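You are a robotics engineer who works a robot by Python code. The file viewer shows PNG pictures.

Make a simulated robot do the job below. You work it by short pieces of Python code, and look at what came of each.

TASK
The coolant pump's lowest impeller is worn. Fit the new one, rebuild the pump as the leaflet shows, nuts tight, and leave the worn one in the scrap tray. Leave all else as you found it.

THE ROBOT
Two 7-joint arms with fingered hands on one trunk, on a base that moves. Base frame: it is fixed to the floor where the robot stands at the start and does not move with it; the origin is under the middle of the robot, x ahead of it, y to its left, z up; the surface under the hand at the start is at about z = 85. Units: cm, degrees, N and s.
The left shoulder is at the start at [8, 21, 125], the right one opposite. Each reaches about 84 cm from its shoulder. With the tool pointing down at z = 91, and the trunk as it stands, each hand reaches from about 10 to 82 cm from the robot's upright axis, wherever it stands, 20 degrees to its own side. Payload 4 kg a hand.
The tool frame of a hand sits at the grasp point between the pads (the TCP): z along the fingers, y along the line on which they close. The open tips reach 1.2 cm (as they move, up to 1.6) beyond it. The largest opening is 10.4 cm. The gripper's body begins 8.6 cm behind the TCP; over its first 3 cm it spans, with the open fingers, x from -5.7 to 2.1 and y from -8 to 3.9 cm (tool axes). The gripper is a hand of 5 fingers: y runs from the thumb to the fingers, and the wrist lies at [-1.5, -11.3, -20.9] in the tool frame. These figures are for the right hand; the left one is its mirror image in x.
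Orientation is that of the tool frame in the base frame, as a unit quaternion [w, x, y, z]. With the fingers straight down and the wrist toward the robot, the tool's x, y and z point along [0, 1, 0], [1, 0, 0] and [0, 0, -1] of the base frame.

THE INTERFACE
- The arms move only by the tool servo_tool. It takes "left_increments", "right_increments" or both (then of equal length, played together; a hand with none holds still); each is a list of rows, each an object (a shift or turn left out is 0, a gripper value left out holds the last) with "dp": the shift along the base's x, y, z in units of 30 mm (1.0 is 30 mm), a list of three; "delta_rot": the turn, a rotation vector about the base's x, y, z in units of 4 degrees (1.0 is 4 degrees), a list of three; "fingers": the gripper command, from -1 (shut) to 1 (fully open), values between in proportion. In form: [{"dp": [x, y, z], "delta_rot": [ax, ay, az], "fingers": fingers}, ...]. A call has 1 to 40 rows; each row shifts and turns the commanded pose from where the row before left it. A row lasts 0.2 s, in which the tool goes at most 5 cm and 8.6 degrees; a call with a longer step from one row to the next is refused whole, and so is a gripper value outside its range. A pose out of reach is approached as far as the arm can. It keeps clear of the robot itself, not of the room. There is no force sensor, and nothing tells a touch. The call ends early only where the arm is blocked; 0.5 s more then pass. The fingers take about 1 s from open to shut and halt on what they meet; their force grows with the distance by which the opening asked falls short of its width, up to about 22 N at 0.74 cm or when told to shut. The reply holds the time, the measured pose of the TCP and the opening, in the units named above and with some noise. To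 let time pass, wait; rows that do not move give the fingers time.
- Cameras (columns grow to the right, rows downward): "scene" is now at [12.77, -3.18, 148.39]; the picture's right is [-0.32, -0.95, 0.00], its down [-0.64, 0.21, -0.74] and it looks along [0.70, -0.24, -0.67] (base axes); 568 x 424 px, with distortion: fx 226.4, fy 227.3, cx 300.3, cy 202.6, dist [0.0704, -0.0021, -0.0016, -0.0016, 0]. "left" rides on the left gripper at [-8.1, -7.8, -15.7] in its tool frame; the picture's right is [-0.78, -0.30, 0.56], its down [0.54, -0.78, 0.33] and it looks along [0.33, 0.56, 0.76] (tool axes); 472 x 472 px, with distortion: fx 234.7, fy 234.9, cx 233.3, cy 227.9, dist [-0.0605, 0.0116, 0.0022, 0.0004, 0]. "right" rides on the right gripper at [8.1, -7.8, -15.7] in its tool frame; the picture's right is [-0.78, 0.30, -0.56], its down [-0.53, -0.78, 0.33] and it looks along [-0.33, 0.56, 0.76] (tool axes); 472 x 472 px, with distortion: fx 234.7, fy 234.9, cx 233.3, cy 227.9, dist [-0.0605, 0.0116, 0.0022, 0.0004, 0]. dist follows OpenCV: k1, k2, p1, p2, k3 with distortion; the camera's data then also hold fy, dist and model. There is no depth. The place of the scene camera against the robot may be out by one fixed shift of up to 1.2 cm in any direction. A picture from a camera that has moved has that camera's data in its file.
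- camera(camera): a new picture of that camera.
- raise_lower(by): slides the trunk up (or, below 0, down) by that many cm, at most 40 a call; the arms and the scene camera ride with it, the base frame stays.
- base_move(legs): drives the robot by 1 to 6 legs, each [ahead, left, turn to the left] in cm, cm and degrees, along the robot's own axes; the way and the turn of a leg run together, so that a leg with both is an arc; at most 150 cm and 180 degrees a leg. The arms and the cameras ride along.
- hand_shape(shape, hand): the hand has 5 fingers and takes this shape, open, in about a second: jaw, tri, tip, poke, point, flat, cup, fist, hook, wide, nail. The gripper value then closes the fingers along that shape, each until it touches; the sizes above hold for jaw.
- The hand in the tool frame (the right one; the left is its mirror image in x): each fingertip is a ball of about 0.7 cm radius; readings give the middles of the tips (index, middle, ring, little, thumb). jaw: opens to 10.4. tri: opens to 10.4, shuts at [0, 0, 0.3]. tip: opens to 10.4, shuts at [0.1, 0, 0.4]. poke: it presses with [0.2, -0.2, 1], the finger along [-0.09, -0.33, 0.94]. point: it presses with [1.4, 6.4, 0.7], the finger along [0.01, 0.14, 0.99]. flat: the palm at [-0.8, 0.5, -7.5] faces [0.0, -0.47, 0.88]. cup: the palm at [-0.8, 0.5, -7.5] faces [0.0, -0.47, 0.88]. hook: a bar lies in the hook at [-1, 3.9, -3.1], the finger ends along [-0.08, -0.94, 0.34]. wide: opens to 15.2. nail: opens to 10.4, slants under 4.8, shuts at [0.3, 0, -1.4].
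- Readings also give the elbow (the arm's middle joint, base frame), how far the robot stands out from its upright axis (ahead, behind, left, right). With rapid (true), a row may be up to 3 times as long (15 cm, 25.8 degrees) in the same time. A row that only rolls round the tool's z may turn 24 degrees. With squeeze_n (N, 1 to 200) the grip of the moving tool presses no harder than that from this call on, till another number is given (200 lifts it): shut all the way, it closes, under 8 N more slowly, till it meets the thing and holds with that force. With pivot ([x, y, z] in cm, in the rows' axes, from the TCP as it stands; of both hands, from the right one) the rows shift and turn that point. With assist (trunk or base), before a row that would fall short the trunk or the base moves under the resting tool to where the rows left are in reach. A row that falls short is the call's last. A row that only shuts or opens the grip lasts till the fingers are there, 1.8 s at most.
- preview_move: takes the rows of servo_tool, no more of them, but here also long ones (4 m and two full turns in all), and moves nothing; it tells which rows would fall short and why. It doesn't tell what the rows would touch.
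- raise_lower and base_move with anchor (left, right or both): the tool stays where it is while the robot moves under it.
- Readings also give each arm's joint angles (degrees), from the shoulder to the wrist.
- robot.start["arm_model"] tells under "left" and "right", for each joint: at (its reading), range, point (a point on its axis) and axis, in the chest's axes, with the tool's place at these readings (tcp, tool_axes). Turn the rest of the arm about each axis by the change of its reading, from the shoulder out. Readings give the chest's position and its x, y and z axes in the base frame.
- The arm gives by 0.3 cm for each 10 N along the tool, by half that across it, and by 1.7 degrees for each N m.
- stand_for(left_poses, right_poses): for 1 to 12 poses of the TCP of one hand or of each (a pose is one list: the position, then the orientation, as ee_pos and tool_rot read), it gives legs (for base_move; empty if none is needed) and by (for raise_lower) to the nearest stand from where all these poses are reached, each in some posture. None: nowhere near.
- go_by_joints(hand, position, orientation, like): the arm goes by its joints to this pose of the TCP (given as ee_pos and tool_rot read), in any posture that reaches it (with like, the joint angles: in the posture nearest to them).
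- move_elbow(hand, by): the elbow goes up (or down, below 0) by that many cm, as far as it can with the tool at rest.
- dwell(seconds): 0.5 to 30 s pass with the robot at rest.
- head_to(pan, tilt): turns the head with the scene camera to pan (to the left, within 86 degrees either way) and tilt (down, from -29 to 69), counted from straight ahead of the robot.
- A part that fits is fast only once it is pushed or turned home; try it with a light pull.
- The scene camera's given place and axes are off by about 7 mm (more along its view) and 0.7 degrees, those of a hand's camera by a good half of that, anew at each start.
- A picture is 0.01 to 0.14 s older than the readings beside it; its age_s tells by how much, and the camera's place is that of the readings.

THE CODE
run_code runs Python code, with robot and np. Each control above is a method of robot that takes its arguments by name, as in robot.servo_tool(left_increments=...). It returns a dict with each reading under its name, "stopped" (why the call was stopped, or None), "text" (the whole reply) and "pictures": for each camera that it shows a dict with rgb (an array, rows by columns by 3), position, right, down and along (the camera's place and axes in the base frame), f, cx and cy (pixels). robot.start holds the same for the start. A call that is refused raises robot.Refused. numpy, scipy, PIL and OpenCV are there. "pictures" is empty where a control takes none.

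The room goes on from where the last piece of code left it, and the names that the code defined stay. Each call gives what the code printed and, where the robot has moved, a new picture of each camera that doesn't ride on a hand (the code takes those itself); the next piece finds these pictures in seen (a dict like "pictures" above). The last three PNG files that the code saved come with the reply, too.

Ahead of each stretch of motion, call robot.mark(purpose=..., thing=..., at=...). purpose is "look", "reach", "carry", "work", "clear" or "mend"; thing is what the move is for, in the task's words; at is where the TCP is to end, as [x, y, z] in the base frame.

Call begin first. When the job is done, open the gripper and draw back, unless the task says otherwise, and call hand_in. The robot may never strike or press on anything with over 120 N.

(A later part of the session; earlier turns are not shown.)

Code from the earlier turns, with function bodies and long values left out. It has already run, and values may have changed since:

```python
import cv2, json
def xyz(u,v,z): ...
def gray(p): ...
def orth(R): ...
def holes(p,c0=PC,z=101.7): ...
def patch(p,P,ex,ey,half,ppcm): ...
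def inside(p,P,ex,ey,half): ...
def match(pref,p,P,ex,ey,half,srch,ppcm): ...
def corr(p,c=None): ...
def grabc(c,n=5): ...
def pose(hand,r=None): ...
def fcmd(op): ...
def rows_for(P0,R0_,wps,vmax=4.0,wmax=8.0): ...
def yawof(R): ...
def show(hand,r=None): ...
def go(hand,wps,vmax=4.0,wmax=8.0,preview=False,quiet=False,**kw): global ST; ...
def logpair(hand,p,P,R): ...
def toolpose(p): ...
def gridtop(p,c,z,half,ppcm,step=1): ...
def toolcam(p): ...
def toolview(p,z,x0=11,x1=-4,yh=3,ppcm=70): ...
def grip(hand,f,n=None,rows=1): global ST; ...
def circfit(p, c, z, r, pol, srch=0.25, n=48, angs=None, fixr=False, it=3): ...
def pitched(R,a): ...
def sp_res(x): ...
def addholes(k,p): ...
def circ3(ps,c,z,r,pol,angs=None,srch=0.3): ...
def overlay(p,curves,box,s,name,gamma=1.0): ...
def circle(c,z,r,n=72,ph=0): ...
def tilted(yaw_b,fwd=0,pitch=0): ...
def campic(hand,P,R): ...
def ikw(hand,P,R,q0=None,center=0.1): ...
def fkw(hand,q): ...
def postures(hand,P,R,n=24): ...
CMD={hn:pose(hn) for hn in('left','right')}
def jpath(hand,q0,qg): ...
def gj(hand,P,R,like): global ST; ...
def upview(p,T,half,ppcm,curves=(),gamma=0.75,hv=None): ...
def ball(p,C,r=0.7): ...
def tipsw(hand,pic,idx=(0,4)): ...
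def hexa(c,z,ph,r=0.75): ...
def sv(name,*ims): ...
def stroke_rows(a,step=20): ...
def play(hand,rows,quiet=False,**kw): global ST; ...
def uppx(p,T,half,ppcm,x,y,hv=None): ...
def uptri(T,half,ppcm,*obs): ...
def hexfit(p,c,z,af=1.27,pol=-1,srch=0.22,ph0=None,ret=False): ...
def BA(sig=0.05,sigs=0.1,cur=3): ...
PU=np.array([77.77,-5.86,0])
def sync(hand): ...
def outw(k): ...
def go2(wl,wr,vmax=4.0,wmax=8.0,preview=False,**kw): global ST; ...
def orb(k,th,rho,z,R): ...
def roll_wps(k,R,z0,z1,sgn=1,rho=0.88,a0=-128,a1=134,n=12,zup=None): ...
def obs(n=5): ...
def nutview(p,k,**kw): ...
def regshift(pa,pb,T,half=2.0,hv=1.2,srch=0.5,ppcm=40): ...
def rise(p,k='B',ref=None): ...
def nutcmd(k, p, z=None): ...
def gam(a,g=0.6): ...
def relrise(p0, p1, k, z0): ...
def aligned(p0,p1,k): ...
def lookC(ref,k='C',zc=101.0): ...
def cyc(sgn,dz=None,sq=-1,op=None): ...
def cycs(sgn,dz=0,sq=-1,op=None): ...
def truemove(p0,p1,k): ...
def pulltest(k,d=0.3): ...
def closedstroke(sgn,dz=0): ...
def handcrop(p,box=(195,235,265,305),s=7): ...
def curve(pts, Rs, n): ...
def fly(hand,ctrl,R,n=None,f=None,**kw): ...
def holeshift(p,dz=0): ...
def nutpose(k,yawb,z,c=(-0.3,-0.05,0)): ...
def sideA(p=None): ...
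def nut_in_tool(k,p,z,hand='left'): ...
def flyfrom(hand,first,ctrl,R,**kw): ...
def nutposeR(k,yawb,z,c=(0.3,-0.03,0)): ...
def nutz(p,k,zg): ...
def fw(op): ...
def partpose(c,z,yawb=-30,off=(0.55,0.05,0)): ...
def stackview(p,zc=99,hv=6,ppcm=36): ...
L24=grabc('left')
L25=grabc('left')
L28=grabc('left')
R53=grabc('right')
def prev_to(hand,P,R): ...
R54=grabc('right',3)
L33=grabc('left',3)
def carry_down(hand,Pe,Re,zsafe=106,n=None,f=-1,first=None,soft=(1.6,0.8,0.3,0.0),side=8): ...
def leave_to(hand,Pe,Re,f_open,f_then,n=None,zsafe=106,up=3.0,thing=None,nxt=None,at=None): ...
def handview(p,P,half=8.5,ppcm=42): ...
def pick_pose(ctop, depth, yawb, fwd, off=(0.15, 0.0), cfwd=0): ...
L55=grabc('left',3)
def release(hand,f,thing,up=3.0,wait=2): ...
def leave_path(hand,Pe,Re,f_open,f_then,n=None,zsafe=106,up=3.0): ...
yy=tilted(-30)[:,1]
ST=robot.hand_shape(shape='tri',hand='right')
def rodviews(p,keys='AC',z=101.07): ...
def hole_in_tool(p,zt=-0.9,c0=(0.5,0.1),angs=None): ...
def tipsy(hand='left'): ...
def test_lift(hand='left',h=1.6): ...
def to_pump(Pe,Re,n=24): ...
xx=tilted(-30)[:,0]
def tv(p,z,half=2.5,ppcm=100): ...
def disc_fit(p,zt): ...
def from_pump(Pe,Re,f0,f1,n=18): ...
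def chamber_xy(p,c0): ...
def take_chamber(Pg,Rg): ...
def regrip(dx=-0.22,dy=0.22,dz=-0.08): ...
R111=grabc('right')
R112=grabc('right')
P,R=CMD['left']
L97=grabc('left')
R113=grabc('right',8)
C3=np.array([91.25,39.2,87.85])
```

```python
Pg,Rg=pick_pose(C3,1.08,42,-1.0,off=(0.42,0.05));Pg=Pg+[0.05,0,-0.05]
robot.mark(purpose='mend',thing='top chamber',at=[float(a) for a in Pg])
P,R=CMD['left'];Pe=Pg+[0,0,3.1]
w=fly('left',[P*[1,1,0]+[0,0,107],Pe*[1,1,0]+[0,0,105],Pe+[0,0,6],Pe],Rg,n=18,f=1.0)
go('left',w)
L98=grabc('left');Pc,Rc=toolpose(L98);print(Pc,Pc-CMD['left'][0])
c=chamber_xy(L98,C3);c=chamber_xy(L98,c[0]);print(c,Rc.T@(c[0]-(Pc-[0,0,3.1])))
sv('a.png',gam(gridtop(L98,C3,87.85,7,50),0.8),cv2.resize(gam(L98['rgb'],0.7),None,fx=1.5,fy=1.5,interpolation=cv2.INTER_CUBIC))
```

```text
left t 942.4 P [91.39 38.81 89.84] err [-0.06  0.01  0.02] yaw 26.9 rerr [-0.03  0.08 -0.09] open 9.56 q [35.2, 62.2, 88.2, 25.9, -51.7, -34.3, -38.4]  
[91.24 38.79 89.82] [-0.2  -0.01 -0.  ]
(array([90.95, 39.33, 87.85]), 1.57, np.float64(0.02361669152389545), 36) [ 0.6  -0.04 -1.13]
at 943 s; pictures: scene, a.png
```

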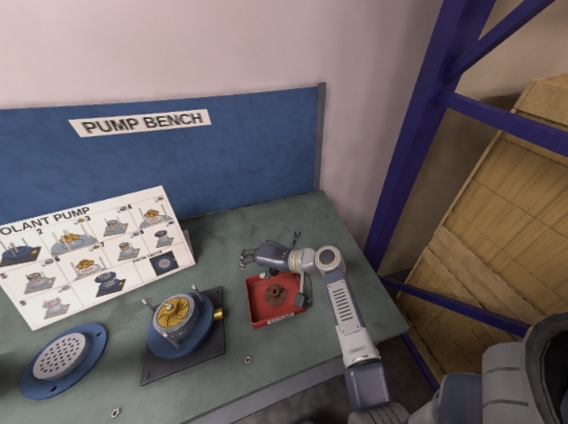

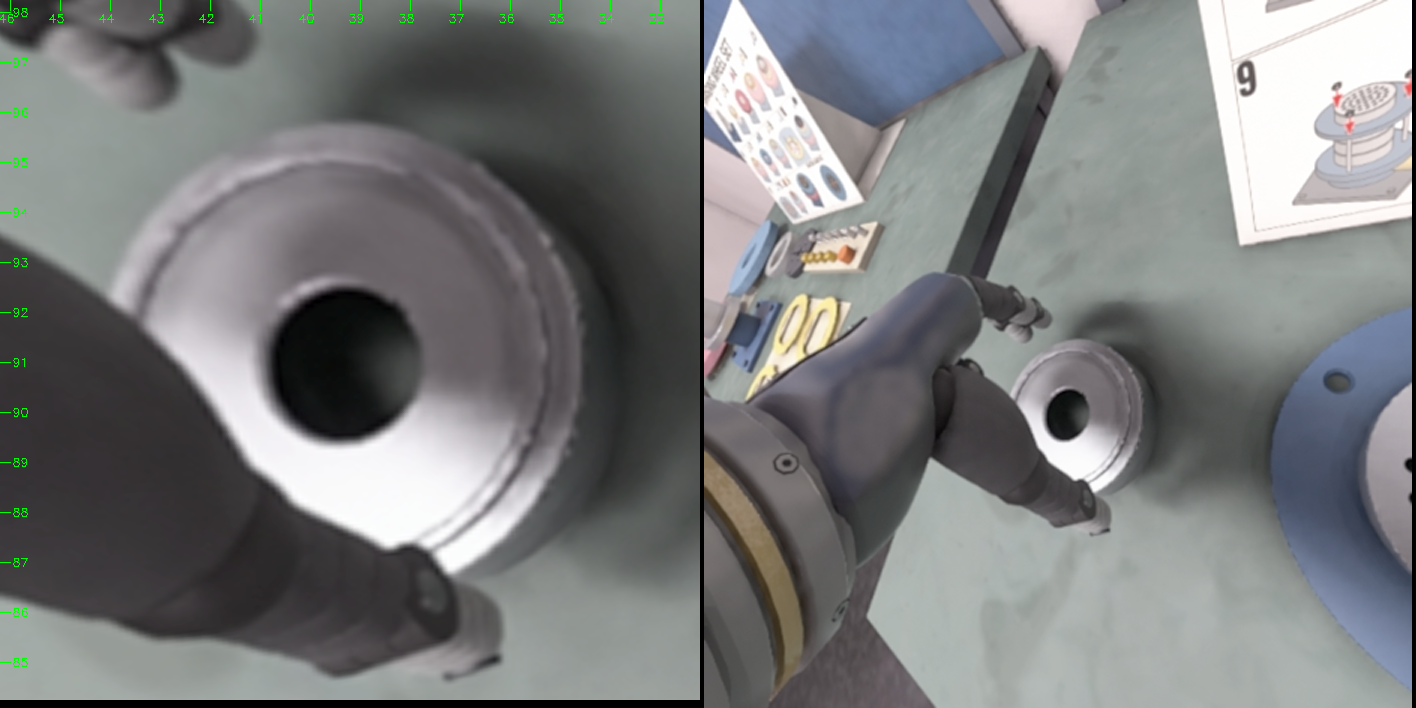

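```python
Pg=Pg+Rg@np.array([0.05,-0.03,0])*[1,1,0]
good=take_chamber(Pg,Rg)
L99=grabc('left',3);R114=grabc('right',8);print(good,toolpose(L99)[0]-Pg,toolpose(L99)[0])
sv('a.png',*[cv2.resize(gam(p['rgb'][190:360,160:330],0.7),None,fx=3.5,fy=3.5,interpolation=cv2.INTER_CUBIC) for p in (L55,L33,L99)])
sv('b.png',upview(R114,[91,39.3,89],9,50,hv=5,gamma=0.55))
```

```text
[ 5.9   5.95 -5.97]
left t 947.4 P [91.58 38.91 86.68] err [ 0.18  0.08 -0.04] yaw 27.1 rerr [-0.11 -0.28  0.07] open 9.17 q [41.6, 59.8, 84.5, 14.2, -55.9, -28.5, -31.7]  
[-0.97, 5.42, 0.38] [0.06, -5.55, 0.24]
[ 5.1   5.29 -5.06] 8.77
True [-0.09 -0.02 -0.03] [91.31 38.81 86.7 ]
at 948 s; pictures: scene, a.png, b.png
```

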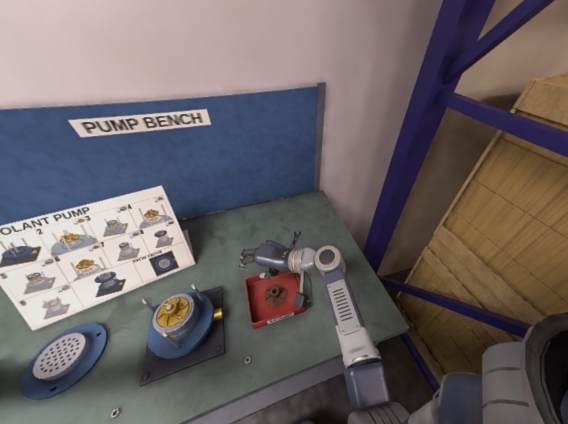

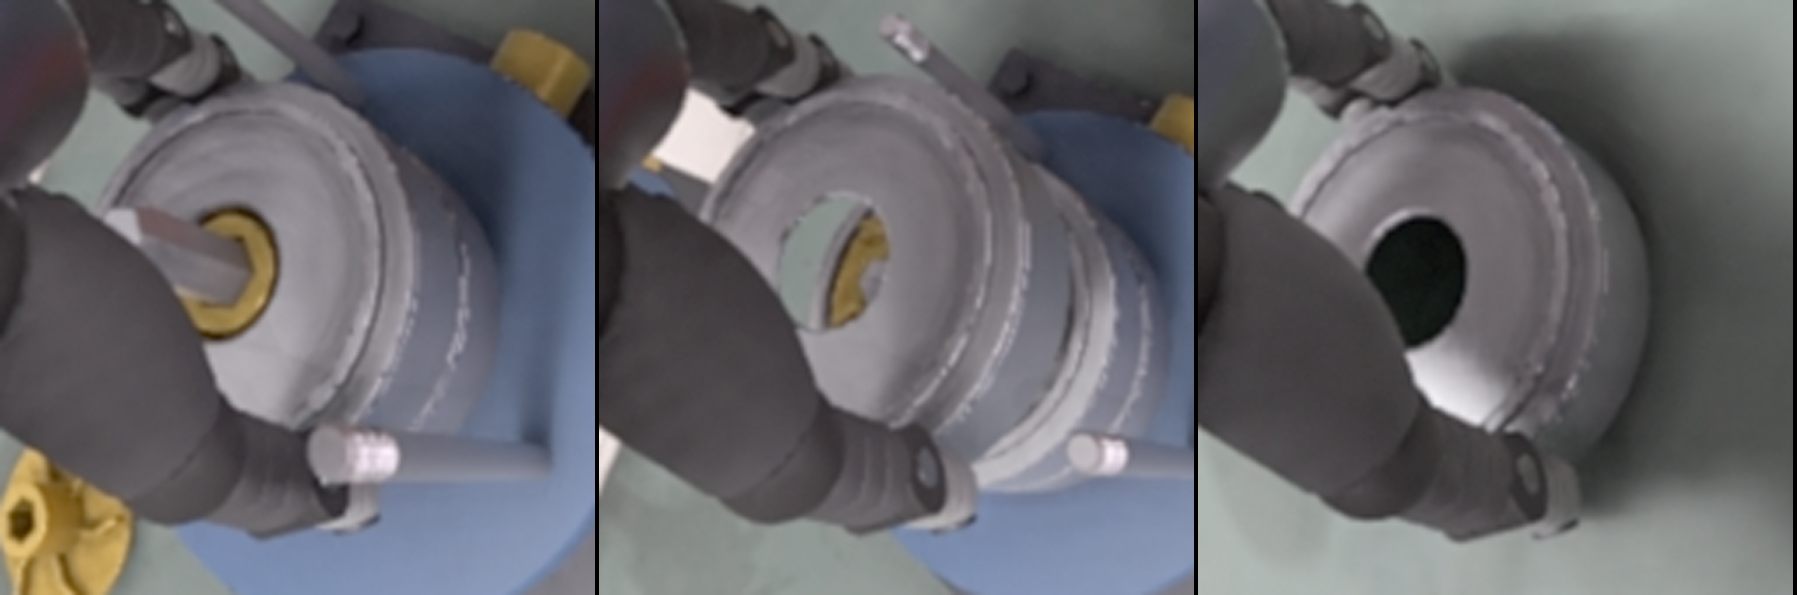

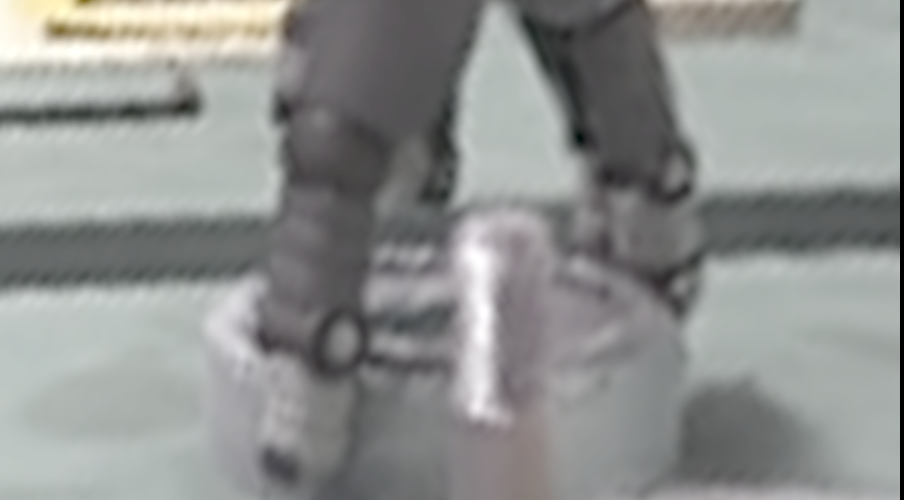

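```python
robot.mark(purpose='carry',thing='top chamber',at=[77.4,-6.2,98.2])
ok=test_lift(h=1.1);print(ok)
if ok:
    P,R=CMD['left']
    Pm=xyz(-7,39,90.3);Rm=tilted(20,-1.0)
    w=fly('left',[P+[0,0,0.8],Pm-[0,0,1.0],Pm],Rm,n=9,f=-1)
    go('left',w)
    print(tipsy())
L100=grabc('left',3)
sv('a.png',*[cv2.resize(gam(p['rgb'][190:360,160:330],0.7),None,fx=3.5,fy=3.5,interpolation=cv2.INTER_CUBIC) for p in (L99,L100)])
```

```text
tips [ 5.1   5.29 -5.06] [ 5.1   5.37 -5.07]
True
left t 951.4 P [81.34 33.58 90.31] err [-0.12 -0.05  0.01] yaw 4.8 rerr [-0.13  0.13 -0.22] open 8.86 q [20.7, 58.1, 97.6, 61.4, -25.1, -61.9, -86.7]  
[ 5.1   5.37 -5.  ]
at 951 s; pictures: scene, a.png
```

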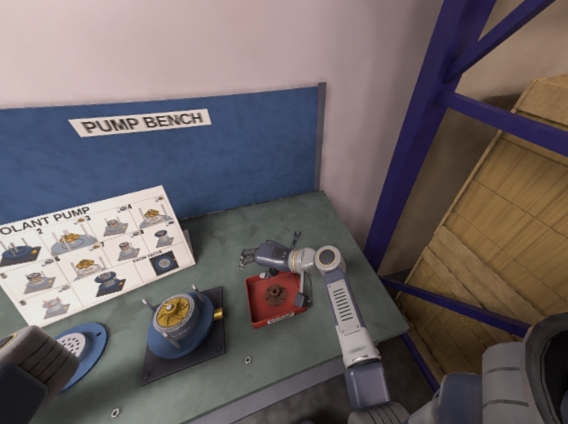

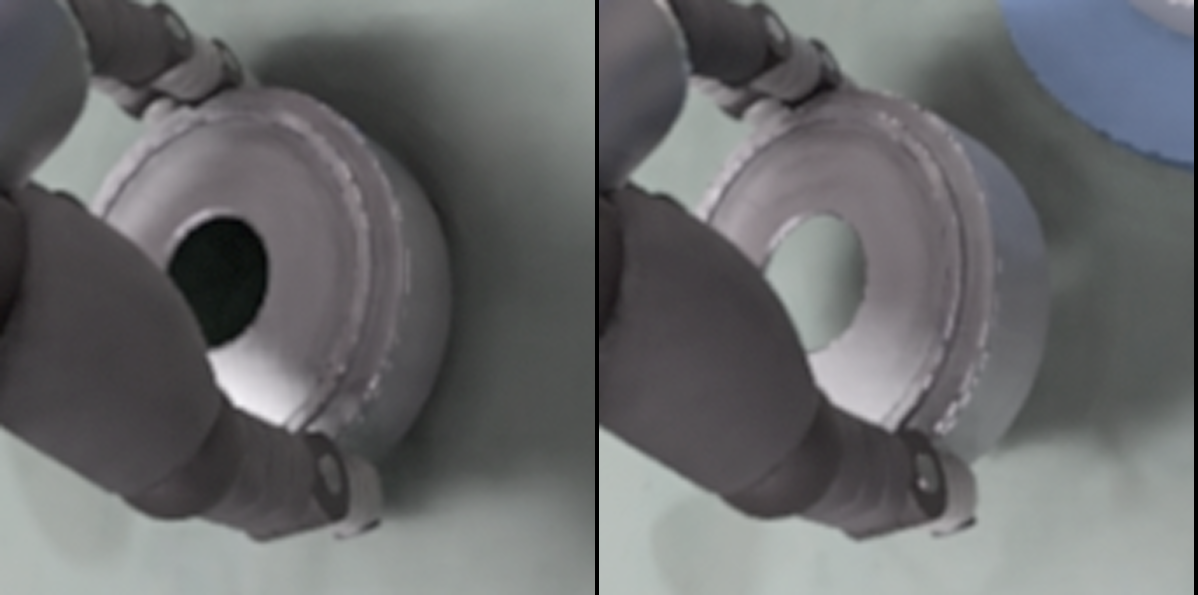

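```python
Re=tilted(-30,-1.0,2.5)
Pe=np.array([77.77,-5.86,104.3])-Re@np.array([0.6,0.15,0])*[1,1,0]+[0.28,0,0]
w=to_pump(Pe,Re,n=26)
go('left',w)
print(tipsy())
assert ST['left_opening']>8.4
go('left',[(Pe+[0,0,-1.2],Re,-1),(Pe+[0,0,-2.6],Re,-1),(Pe+[0,0,-3.7],Re,-1),(Pe+[0,0,-4.4],Re,-1)])
L101=grabc('left');R115=grabc('right');Pc,Rc=toolpose(L101);print(Pc,Pc-CMD['left'][0])
sv('a.png',upview(R115,PU+[0,0,99.5],8.5,55,hv=6,gamma=0.55),gam(gridtop(L101,PU,Pc[2]+1.12,6,55),0.7),np.vstack([rodviews(L101,'A'),rodviews(L101,'B')]))
```

```text
left t 957.6 P [ 77.53  -6.17 104.3 ] err [0.01 0.01 0.  ] yaw -44.7 rerr [0.13 0.15 0.31] open 8.87 q [-48.2, 68.8, 99.1, 105.5, -31.1, -85.8, -93.1]  
[ 5.15  5.31 -5.  ]
left t 958.9 P [77.56 -6.06 99.81] err [ 0.04  0.12 -0.09] yaw -44.8 rerr [0.13 0.15 0.2 ] open 8.87 q [-48.5, 64.4, 104.3, 101.3, -25.4, -80.9, -94.9]  
[77.26 -6.09 99.76] [-0.26  0.09 -0.14]
Traceback (most recent call last):
  File "code192", line 10, in <module>
    sv('a.png',upview(R115,PU+[0,0,99.5],8.5,55,hv=6,gamma=0.55),gam(gridtop(L101,PU,Pc[2]+1.12,6,55),0.7),np.vstack([rodviews(L101,'A'),rodviews(L101,'B')]))
               ~~~~~~^^^^^^^^^^^^^^^^^^^^^^^^^^^^^^^^^^^^^^^^^^^
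  File "code47", line 5, in upview
    a=planeview(p,O,ex,ey,2*half,2*hv,ppcm);a=np.clip(255*(a/255.)**gamma,0,255).astype(np.uint8)
  File "code2", line 45, in planeview
    q=proj(p,P).astype(np.float32)
      ~~~~^^^^^
  File "code2", line 17, in proj
    Q=(P-p['position'])@Rm(p)
                        ~~^^^
TypeError: 'numpy.ndarray' object is not callable
at 959 s; pictures: scene
```

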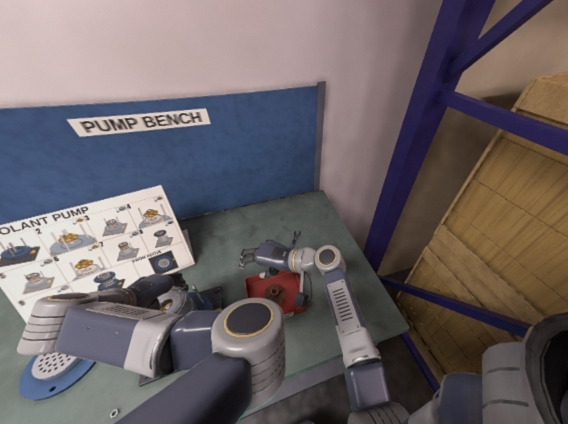

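```python
def Rm(p): return np.array([p['right'],p['down'],p['along']],float).T
sv('a.png',upview(R115,PU+[0,0,99.5],8.5,55,hv=6,gamma=0.55),gam(gridtop(L101,PU,Pc[2]+1.12,6,55),0.7),np.vstack([rodviews(L101,'A'),rodviews(L101,'B')]))
```

```text
at 959 s; pictures: a.png
```

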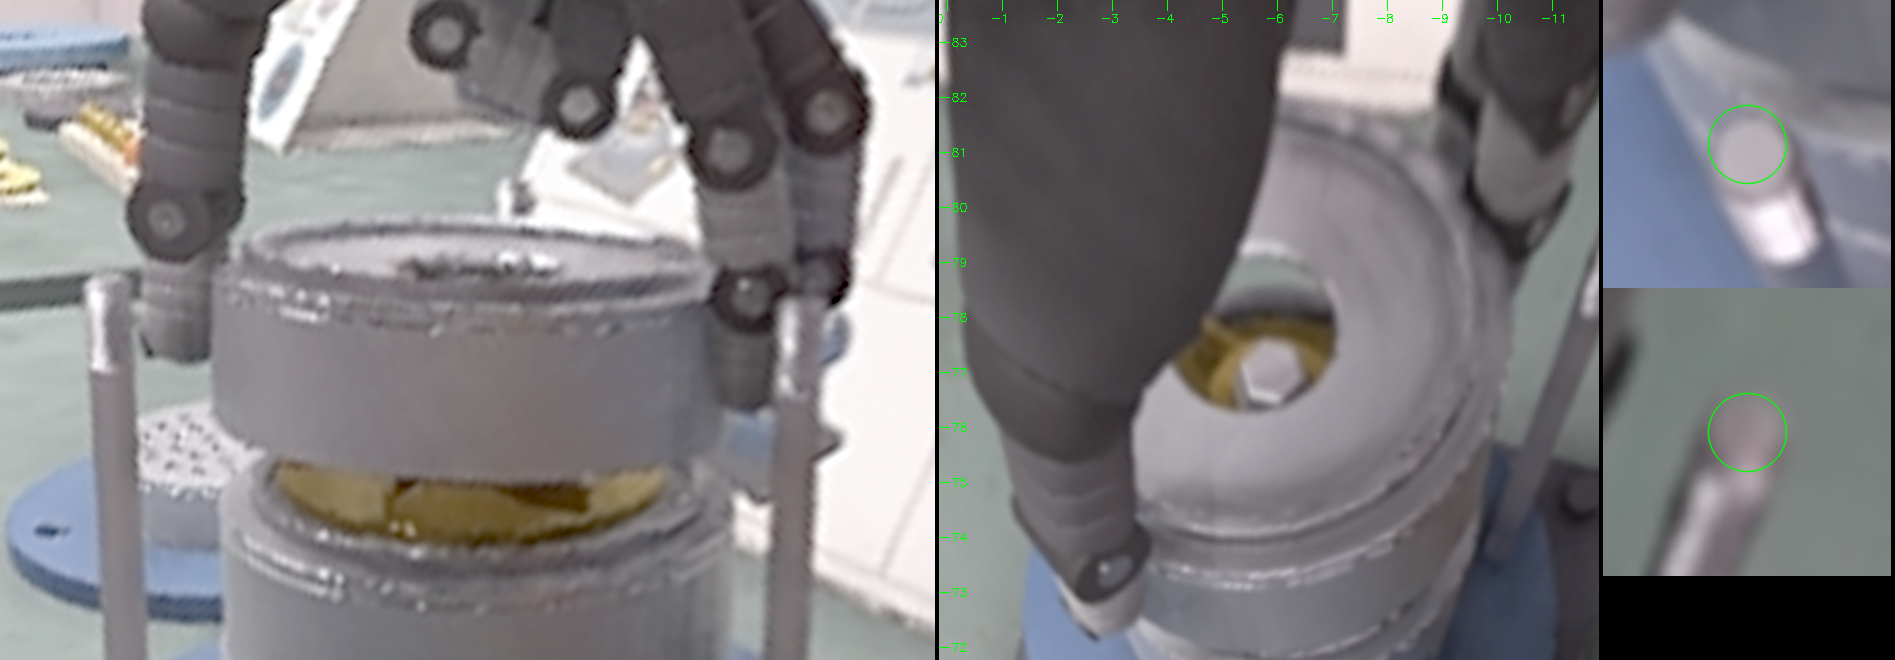

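```python
P,R=CMD['left']
P2=P+0.1*yy-0.2*xx
go('left',[(P2+[0,0,-0.4],R,-1),(P2+[0,0,-0.8],R,-1),(P2+[0,0,-1.85],R,-1,0.25)])
print(tipsy())
L102=grabc('left',3);R116=grabc('right');Pc,Rc=toolpose(L102);print(Pc,Pc-CMD['left'][0])
sv('a.png',np.vstack([upview(p,PU+[0,0,98],8.5,55,hv=4,gamma=0.5) for p in (R54,R116)]),cv2.resize(gam(L102['rgb'][190:360,160:330],0.7),None,fx=4,fy=4,interpolation=cv2.INTER_CUBIC))
```

```text
left t 960.3 P [77.4  -6.47 98.34] err [-0.05 -0.08  0.29] yaw -44.8 rerr [ 0.11 -0.1   0.2 ] open 8.86 q [-49.1, 63.1, 106.4, 99.7, -23.3, -78.5, -95.8]  
[ 5.15  5.37 -5.  ]
[77.2  -6.4  98.37] [-0.24 -0.01  0.32]
at 960 s; pictures: scene, a.png
```

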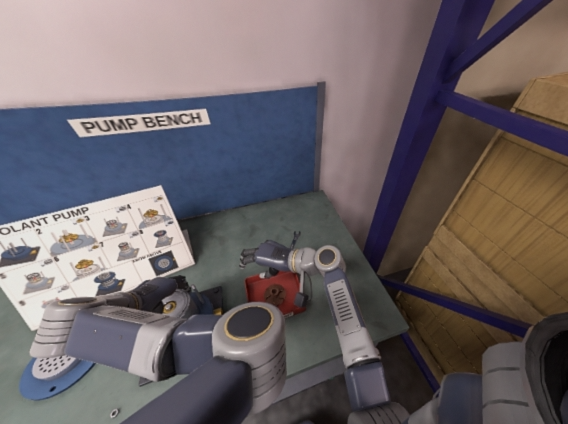

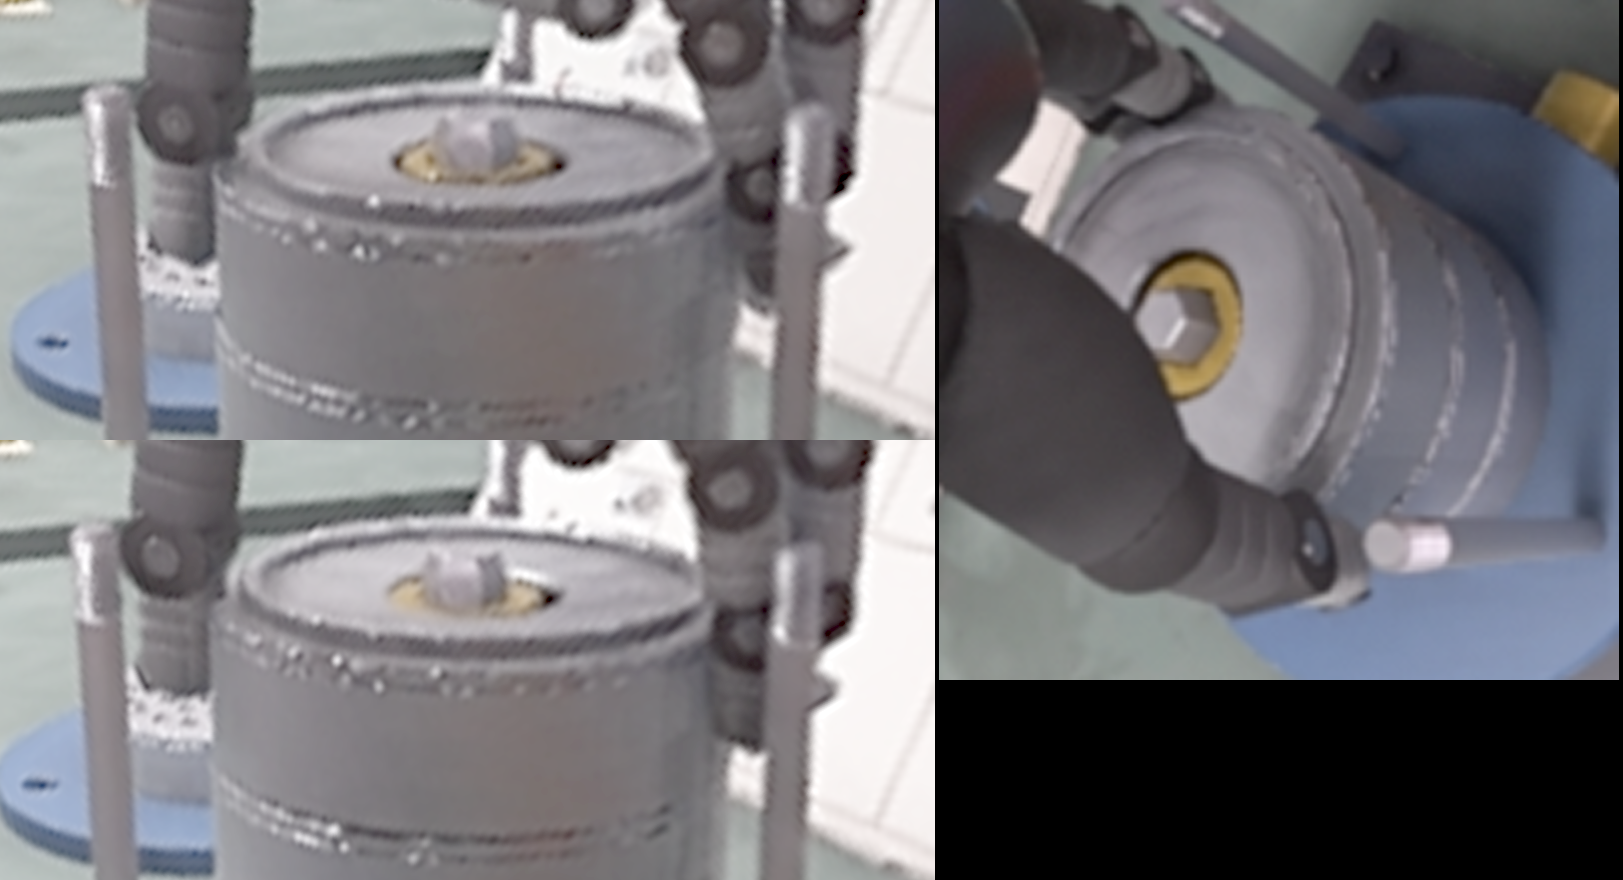

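```python
P,R=CMD['left']
go('left',[(P+[0,0,0.2],R,-1)],quiet=True)
release('left',1.0,'top chamber',up=4)
P,R=CMD['left']
go('left',[(P+[0,0,1.0],R,1.0),(P*[1,1,0]+[0,0,102.4],R,1.0,1.8)],quiet=True)
R117=grabc('right');L103=grabc('left')
sv('a.png',np.vstack([upview(p,PU+[0,0,96],8.5,55,hv=5,gamma=0.5) for p in (R53,R117)]),cv2.resize(gam(L103['rgb'][190:360,160:330],0.7),None,fx=4,fy=4,interpolation=cv2.INTER_CUBIC))
```

```text
released [[-0.91, 5.97, 0.33], [0.81, 5.87, 0.4], [-0.01, -5.88, 0.11]]
at 963 s; pictures: scene, a.png
```

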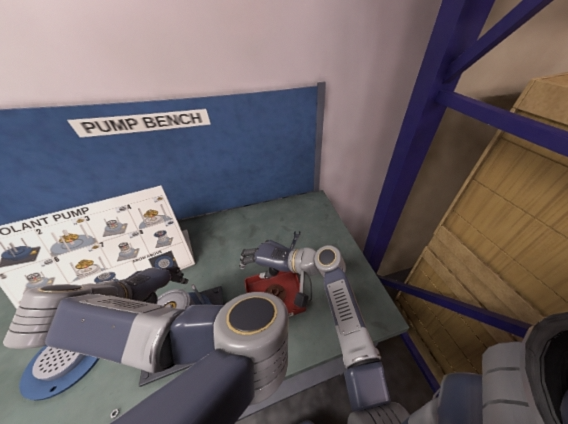

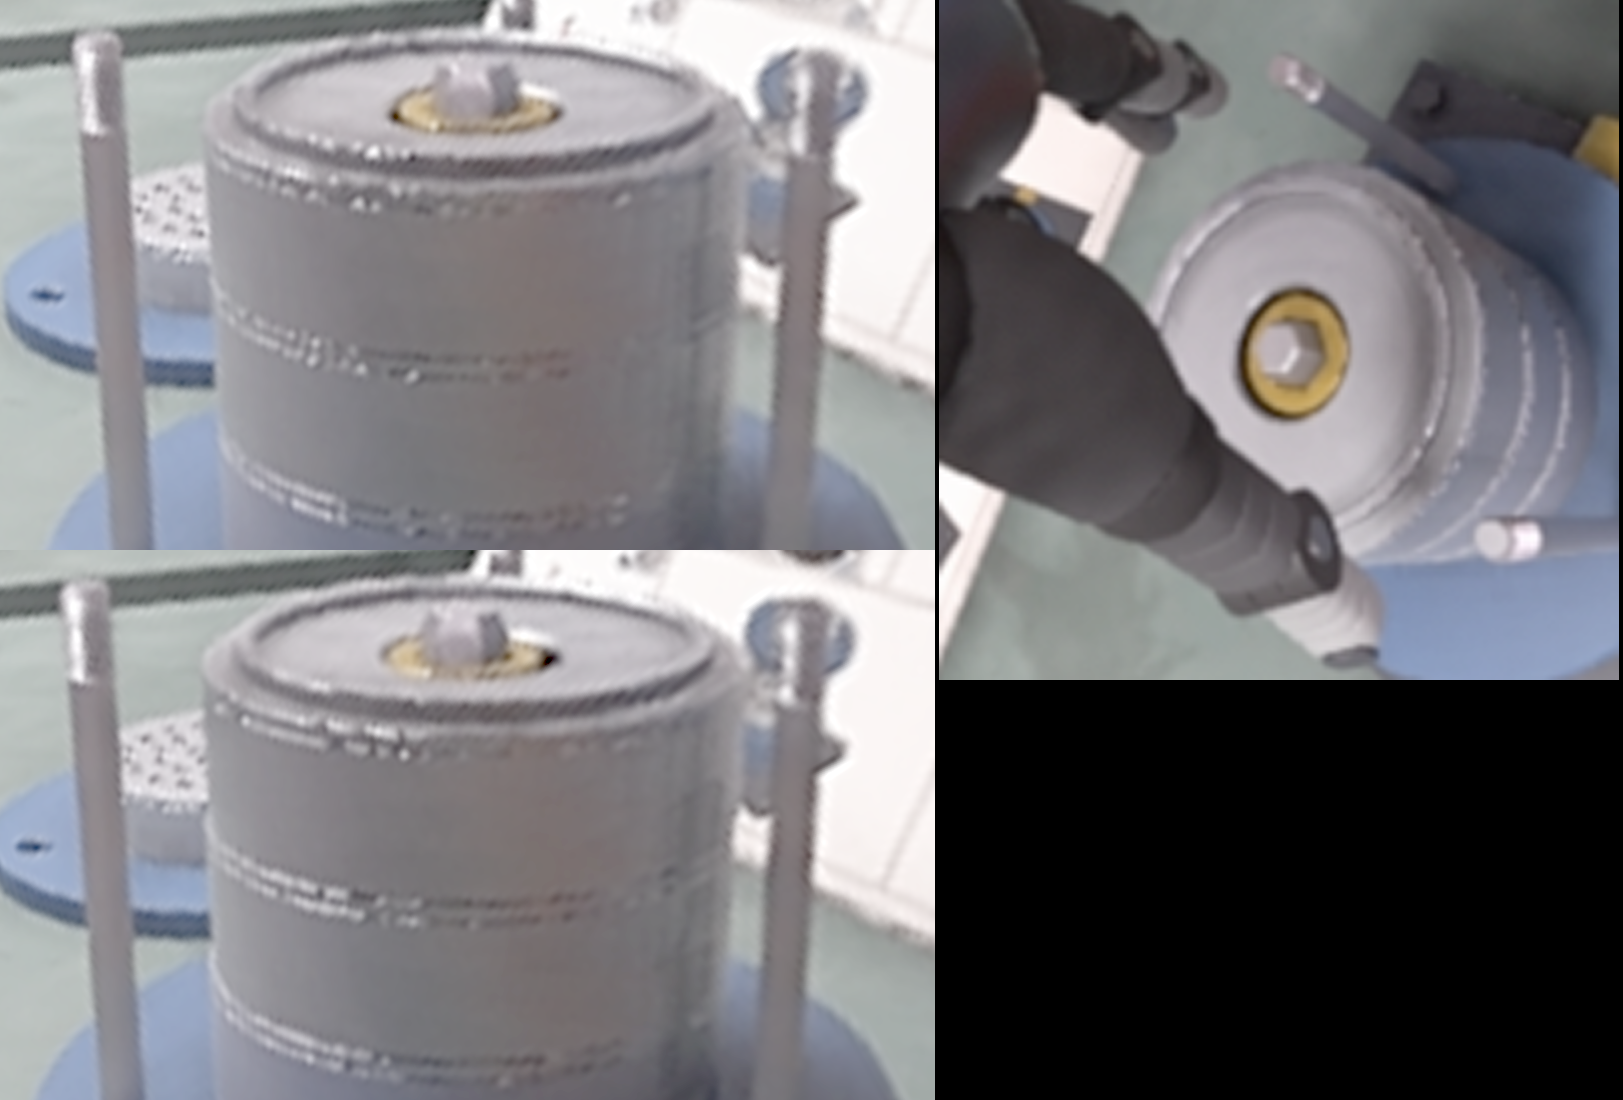

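```python
CV=np.array([88.3,20.8,87.38])
Pg,Rg=pick_pose(CV,1.08,-30,-1.0,off=(0.4,0.08));Pg=Pg+[0.15,-0.1,0]
robot.mark(purpose='reach',thing='pump cover',at=[float(a) for a in Pg])
P,R=CMD['left'];Pe=Pg+[0,0,3.0]
w=fly('left',[P*[1,1,0]+[0,0,106.5],Pe*[1,1,0]+[0,0,105],Pe+[0,0,6],Pe],Rg,n=13,f=1.0)
go('left',w)
L104=grabc('left');Pc,Rc=toolpose(L104);print(Pc,Pc-CMD['left'][0])
a=gam(gridtop(L104,CV,87.38,6,60),0.8).copy();cv2.circle(a,(360,360),int(4.7*60),(0,255,0),1,cv2.LINE_AA)
b=gam(gridtop(L104,CV,86.05,9,40),0.8).copy();cv2.circle(b,(360,360),320,(0,255,0),1,cv2.LINE_AA)
for an in (165,-75,45):cv2.circle(b,(int(360-264*np.sin(np.radians(an))),int(360-264*np.cos(np.radians(an)))),24,(0,255,0),1,cv2.LINE_AA)
sv('a.png',a,b)
c1=circfit(L104,CV,87.38,4.7,0,srch=0.35,angs=np.arange(-100,10,5),fixr=True);c2=circfit(L104,CV,86.05,8.0,0,srch=0.35,angs=np.arange(-110,10,5),fixr=True);print(c1,c2)
print(Rc.T@(c1[0]-(Pc-[0,0,3.0])))
```

```text
left t 967.7 P [88.13 20.31 89.22] err [ 0.02 -0.16 -0.08] yaw -45.1 rerr [ 0.01 -0.04 -0.08] open 10.01 q [21.9, 58.5, 86.4, 38.1, -29.2, -74.6, -107.2]  
[87.98 20.49 89.21] [-0.13  0.02 -0.09]
(array([88.87, 20.79, 87.38]), 4.7, np.float64(0.021433431757658106), 21) (array([88.01, 20.98, 86.05]), 8.0, np.float64(0.1057966352761941), 22)
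[ 0.85  0.39 -1.18]
at 968 s; pictures: scene, a.png
```

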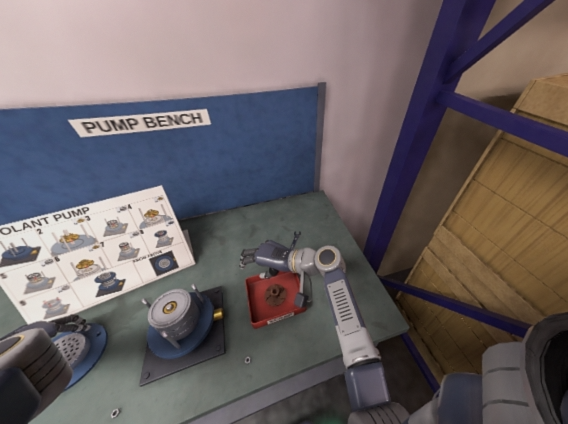

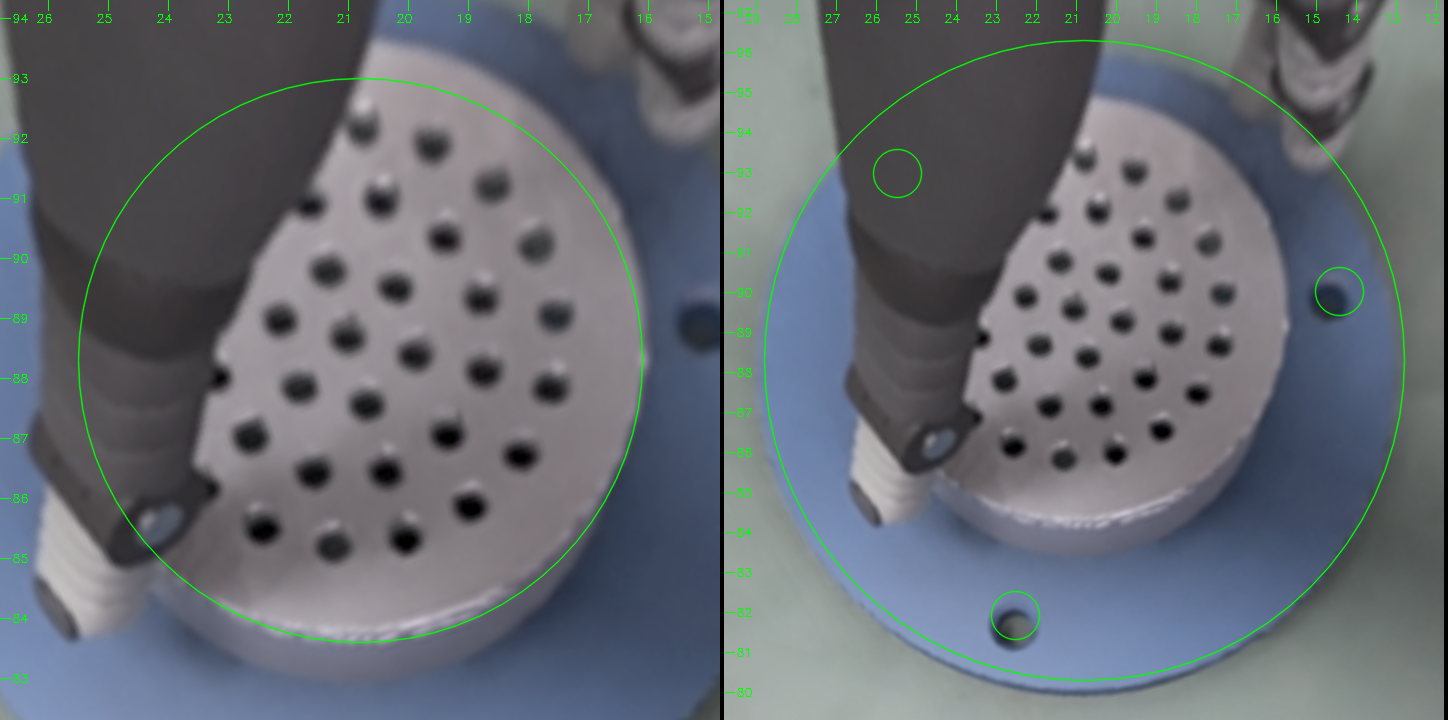

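```python
CV=np.array([88.05,20.92,88.38])
c1=circfit(L104,CV,88.38,4.7,0,srch=0.25,angs=np.arange(-100,10,5),fixr=True);c2=circfit(L104,CV,86.05,8.0,0,srch=0.2,angs=np.r_[np.arange(-130,-50,5),np.arange(70,120,5)],fixr=True);print(c1,c2)
a=gam(gridtop(L104,CV,88.38,6,60),0.8).copy();cv2.circle(a,(360,360),int(4.7*60),(0,255,0),1,cv2.LINE_AA)
sv('a.png',a)
print(Rc.T@(CV-(Pc-[0,0,2.0])))
```

```text
(array([88.01, 20.99, 88.38]), 4.7, np.float64(0.011502337947062458), 22) (array([88.06, 21.01, 86.05]), 8.0, np.float64(0.049445796730237745), 25)
[ 0.36 -0.27 -1.16]
at 968 s; pictures: a.png
```

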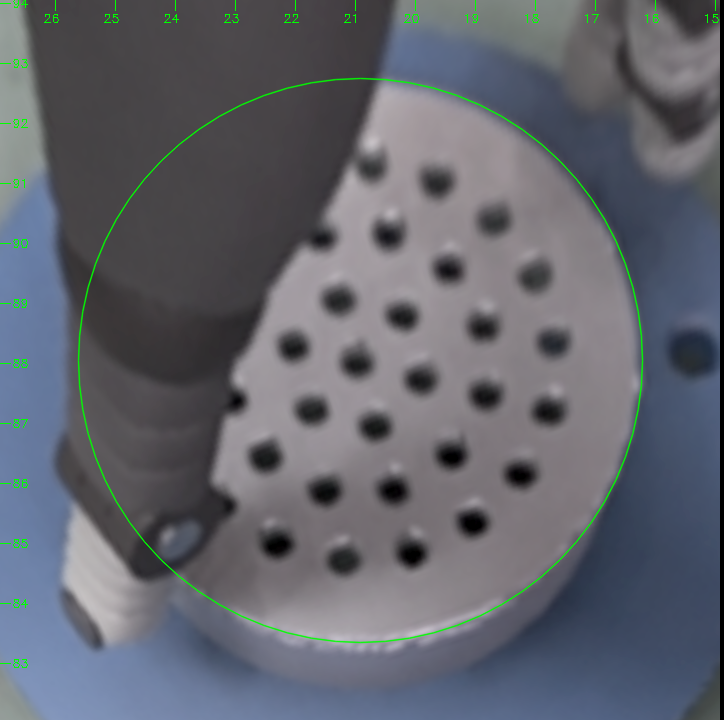

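```python
P,R=CMD['left']
Pg=P+R@np.array([-0.07,-0.38,0])*[1,1,0]+[0,0,-1.9]
go('left',[(Pg+[0,0,1.7],R,1.0),(Pg+[0,0,0.8],R,1.0),(Pg,R,1.0)],quiet=True);print(tipsy())
grip('left',-1,200)
play('left',[{'dp':[0,0,0],'fingers':-1.0}]*4,quiet=True)
print(ST['left_fingertips'],ST['left_opening'])
L105=grabc('left',3);Pc,Rc=toolpose(L105);print(Pc)
c1=circfit(L105,[88.02,20.98],88.38,4.7,0,srch=0.25,angs=np.arange(-130,-50,5),fixr=True);print(c1,Rc.T@(c1[0]-Pc))
sv('a.png',*[cv2.resize(gam(p['rgb'][180:390,160:380],0.7),None,fx=3.5,fy=3.5,interpolation=cv2.INTER_CUBIC) for p in (L28,L105)])
```

```text
[ 5.97  5.87 -5.88]
left t 969.6 P [87.88 20.58 87.6 ] err [ 0.09 -0.11  0.2 ] yaw -45.3 rerr [-0.27 -0.27 -0.33] open 9.38 q [24.0, 57.7, 88.1, 34.5, -30.3, -72.0, -108.3]  
[-0.9, 5.32, 0.54] [-0.06, -5.4, 0.2]
[[-0.86, 5.16, 0.48], [0.87, 5.24, 0.39], [2.45, -0.58, -6.38], [3.54, -0.77, -7.06], [0.04, -5.05, 0.37]] 9.29
[87.57 20.56 87.58]
(array([87.94, 20.88, 88.38]), 4.7, np.float64(0.022790125696260155), 14) [ 0.49  0.02 -0.8 ]
at 971 s; pictures: scene, a.png
```

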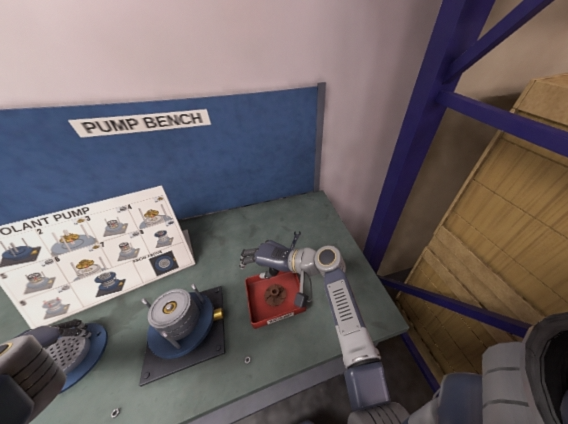

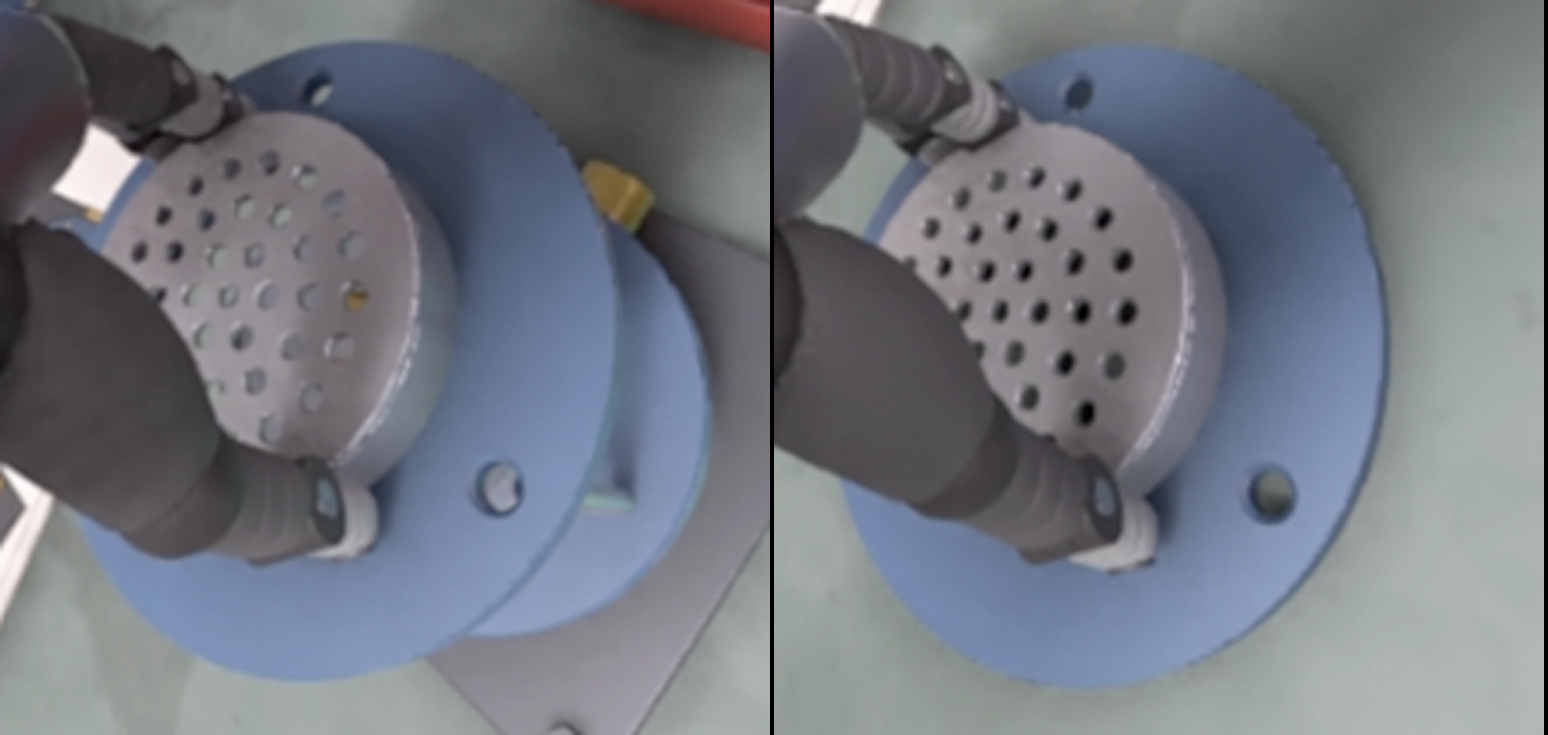

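```python
robot.mark(purpose='carry',thing='pump cover',at=[77.4,-6.2,101.7])
ok=test_lift(h=1.1);print(ok)
L106=grabc('left',3)
if ok:
    P,R=CMD['left'];go('left',[(P+[0,0,0.5],R,-1),(P+[0,0,1.5],R,-1),(P+[0,0,2.0],R,-1)],quiet=True);print(tipsy())
L107=grabc('left',3)
sv('a.png',*[cv2.resize(gam(p['rgb'][180:390,160:380],0.7),None,fx=2.8,fy=2.8,interpolation=cv2.INTER_CUBIC) for p in (L105,L106,L107)])
def shift(pa,pb,box):
    a=gray(pa)[box[1]:box[3],box[0]:box[2]].astype(np.float32);b=gray(pb)[box[1]:box[3],box[0]:box[2]].astype(np.float32)
    W=np.eye(2,3,dtype=np.float32);cc,W=cv2.findTransformECC(a,b,W,cv2.MOTION_TRANSLATION,(3,100,1e-5),None,3);return np.round(W[:,2],2),round(cc,2)
for box in((205,225,270,280),(290,308,316,334),(236,196,258,216)):print(shift(L105,L106,box),shift(L106,L107,box))
```

```text
tips [ 5.16  5.24 -5.05] [ 4.93  5.27 -5.05]
True
[ 4.39  3.32 -1.61]
(array([1.31, 2.21], dtype=float32), 0.94) (array([-0.21,  0.16], dtype=float32), 0.29)
Traceback (most recent call last):
  File "code199", line 12, in <module>
    for box in((205,225,270,280),(290,308,316,334),(236,196,258,216)):print(shift(L105,L106,box),shift(L106,L107,box))
                                                                                                 ~~~~~^^^^^^^^^^^^^^^
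  File "code199", line 11, in shift
    W=np.eye(2,3,dtype=np.float32);cc,W=cv2.findTransformECC(a,b,W,cv2.MOTION_TRANSLATION,(3,100,1e-5),None,3);return np.round(W[:,2],2),round(cc,2)
                                        ~~~~~~~~~~~~~~~~~~~~^^^^^^^^^^^^^^^^^^^^^^^^^^^^^^^^^^^^^^^^^^^^^^^^^^
cv2.error: OpenCV(4.12.0) /io/opencv/modules/video/src/ecc.cpp:589: error: (-7:Iterations do not converge) The algorithm stopped before its convergence. The correlation is going to be minimized. Images may be uncorrelated or non-overlapped in function 'findTransformECC'
at 973 s; pictures: scene, a.png
```

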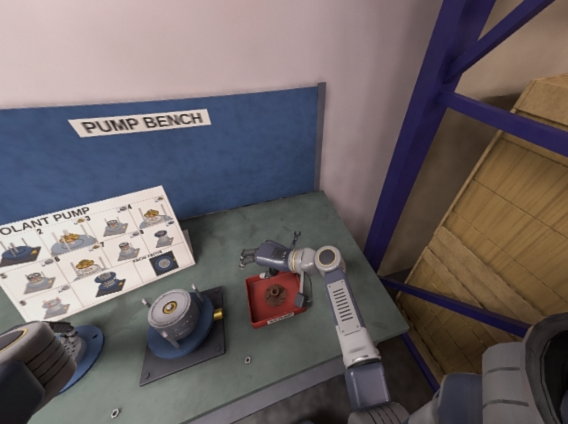

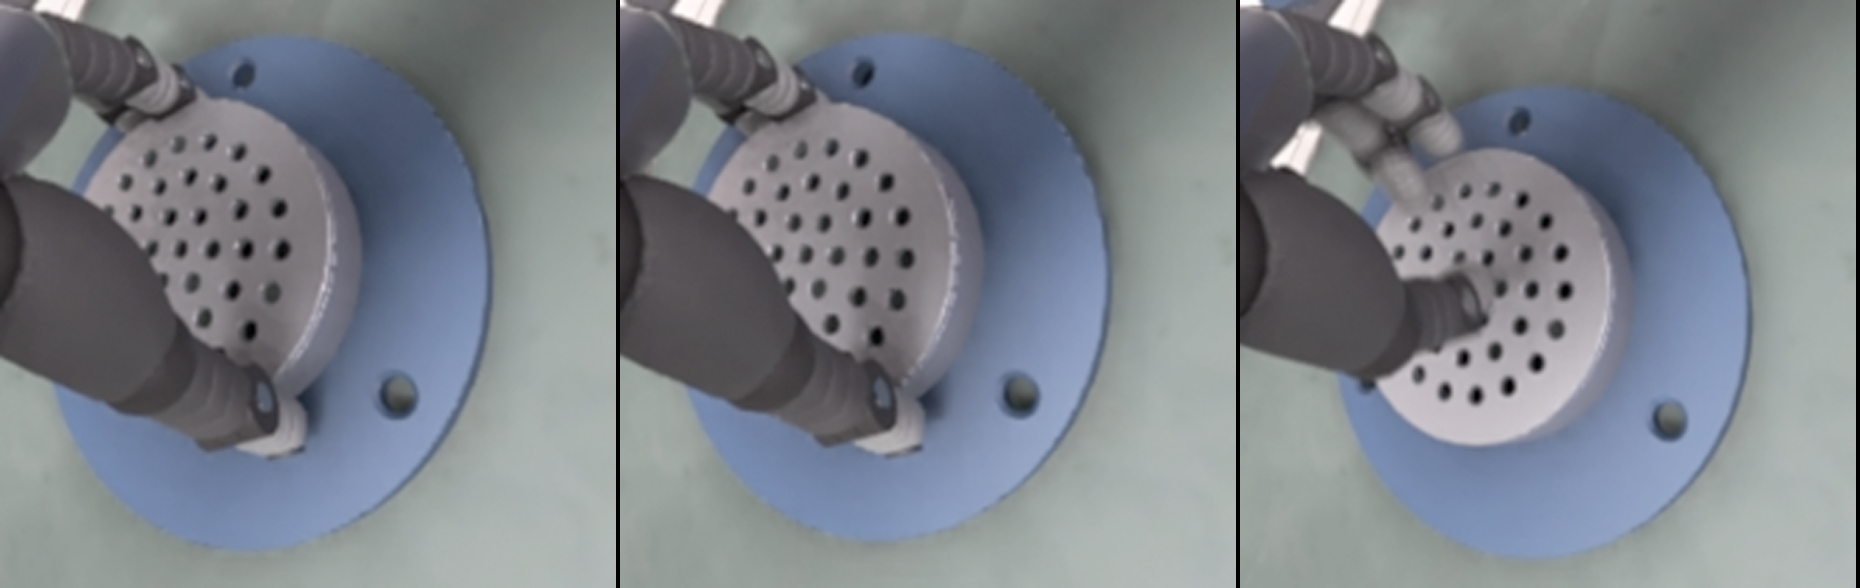

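```python
P,R=CMD['left'];R0c=tilted(-30)
robot.mark(purpose='mend',thing='pump cover',at=[87.7,20.9,87.2])
go('left',[(P,R,1.0)],quiet=True)
go('left',[(P+[0,0,-0.4],R0c,1.0)],quiet=True)
L108=grabc('left');Pc,Rc=toolpose(L108);print(Pc,Pc-CMD['left'][0],tipsy())
c1=circfit(L108,[88.0,21.0],88.38,4.7,0,srch=0.4,angs=np.arange(-120,10,5),fixr=True);print(c1,Rc.T@(c1[0]-Pc))
a=gam(gridtop(L108,c1[0],88.38,6,60),0.8).copy();cv2.circle(a,(360,360),int(4.7*60),(0,255,0),1,cv2.LINE_AA)
b=gam(gridtop(L108,c1[0],86.05,9,40),0.8).copy();cv2.circle(b,(360,360),320,(0,255,0),1,cv2.LINE_AA)
for an in (165,-75,45):cv2.circle(b,(int(360-264*np.sin(np.radians(an))),int(360-264*np.cos(np.radians(an)))),24,(0,255,0),1,cv2.LINE_AA)
sv('a.png',a,b)
for p in (L24,L25):
    Pq,Rq=toolpose(p);cq=circfit(p,[77.79,-5.75],102.53,4.7,0,srch=0.3,angs=np.arange(-130,-50,5),fixr=True);print(cq,Rq.T@(cq[0]-Pq))
```

```text
[87.69 20.71 90.07] [-0.1   0.02 -0.03] [ 5.49  5.9  -6.02]
(array([87.94, 21.62, 88.38]), 4.7, np.float64(0.01247895151154399), 25) [ 0.81 -0.46  1.69]
(array([ 77.64,  -5.81, 102.53]), 4.7, np.float64(0.016355311712064058), 16) [ 0.21 -0.02 -1.2 ]
(array([ 77.62,  -5.86, 102.53]), 4.7, np.float64(0.015448032060726646), 16) [ 0.19  0.12 -1.1 ]
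at 975 s; pictures: scene, a.png
```

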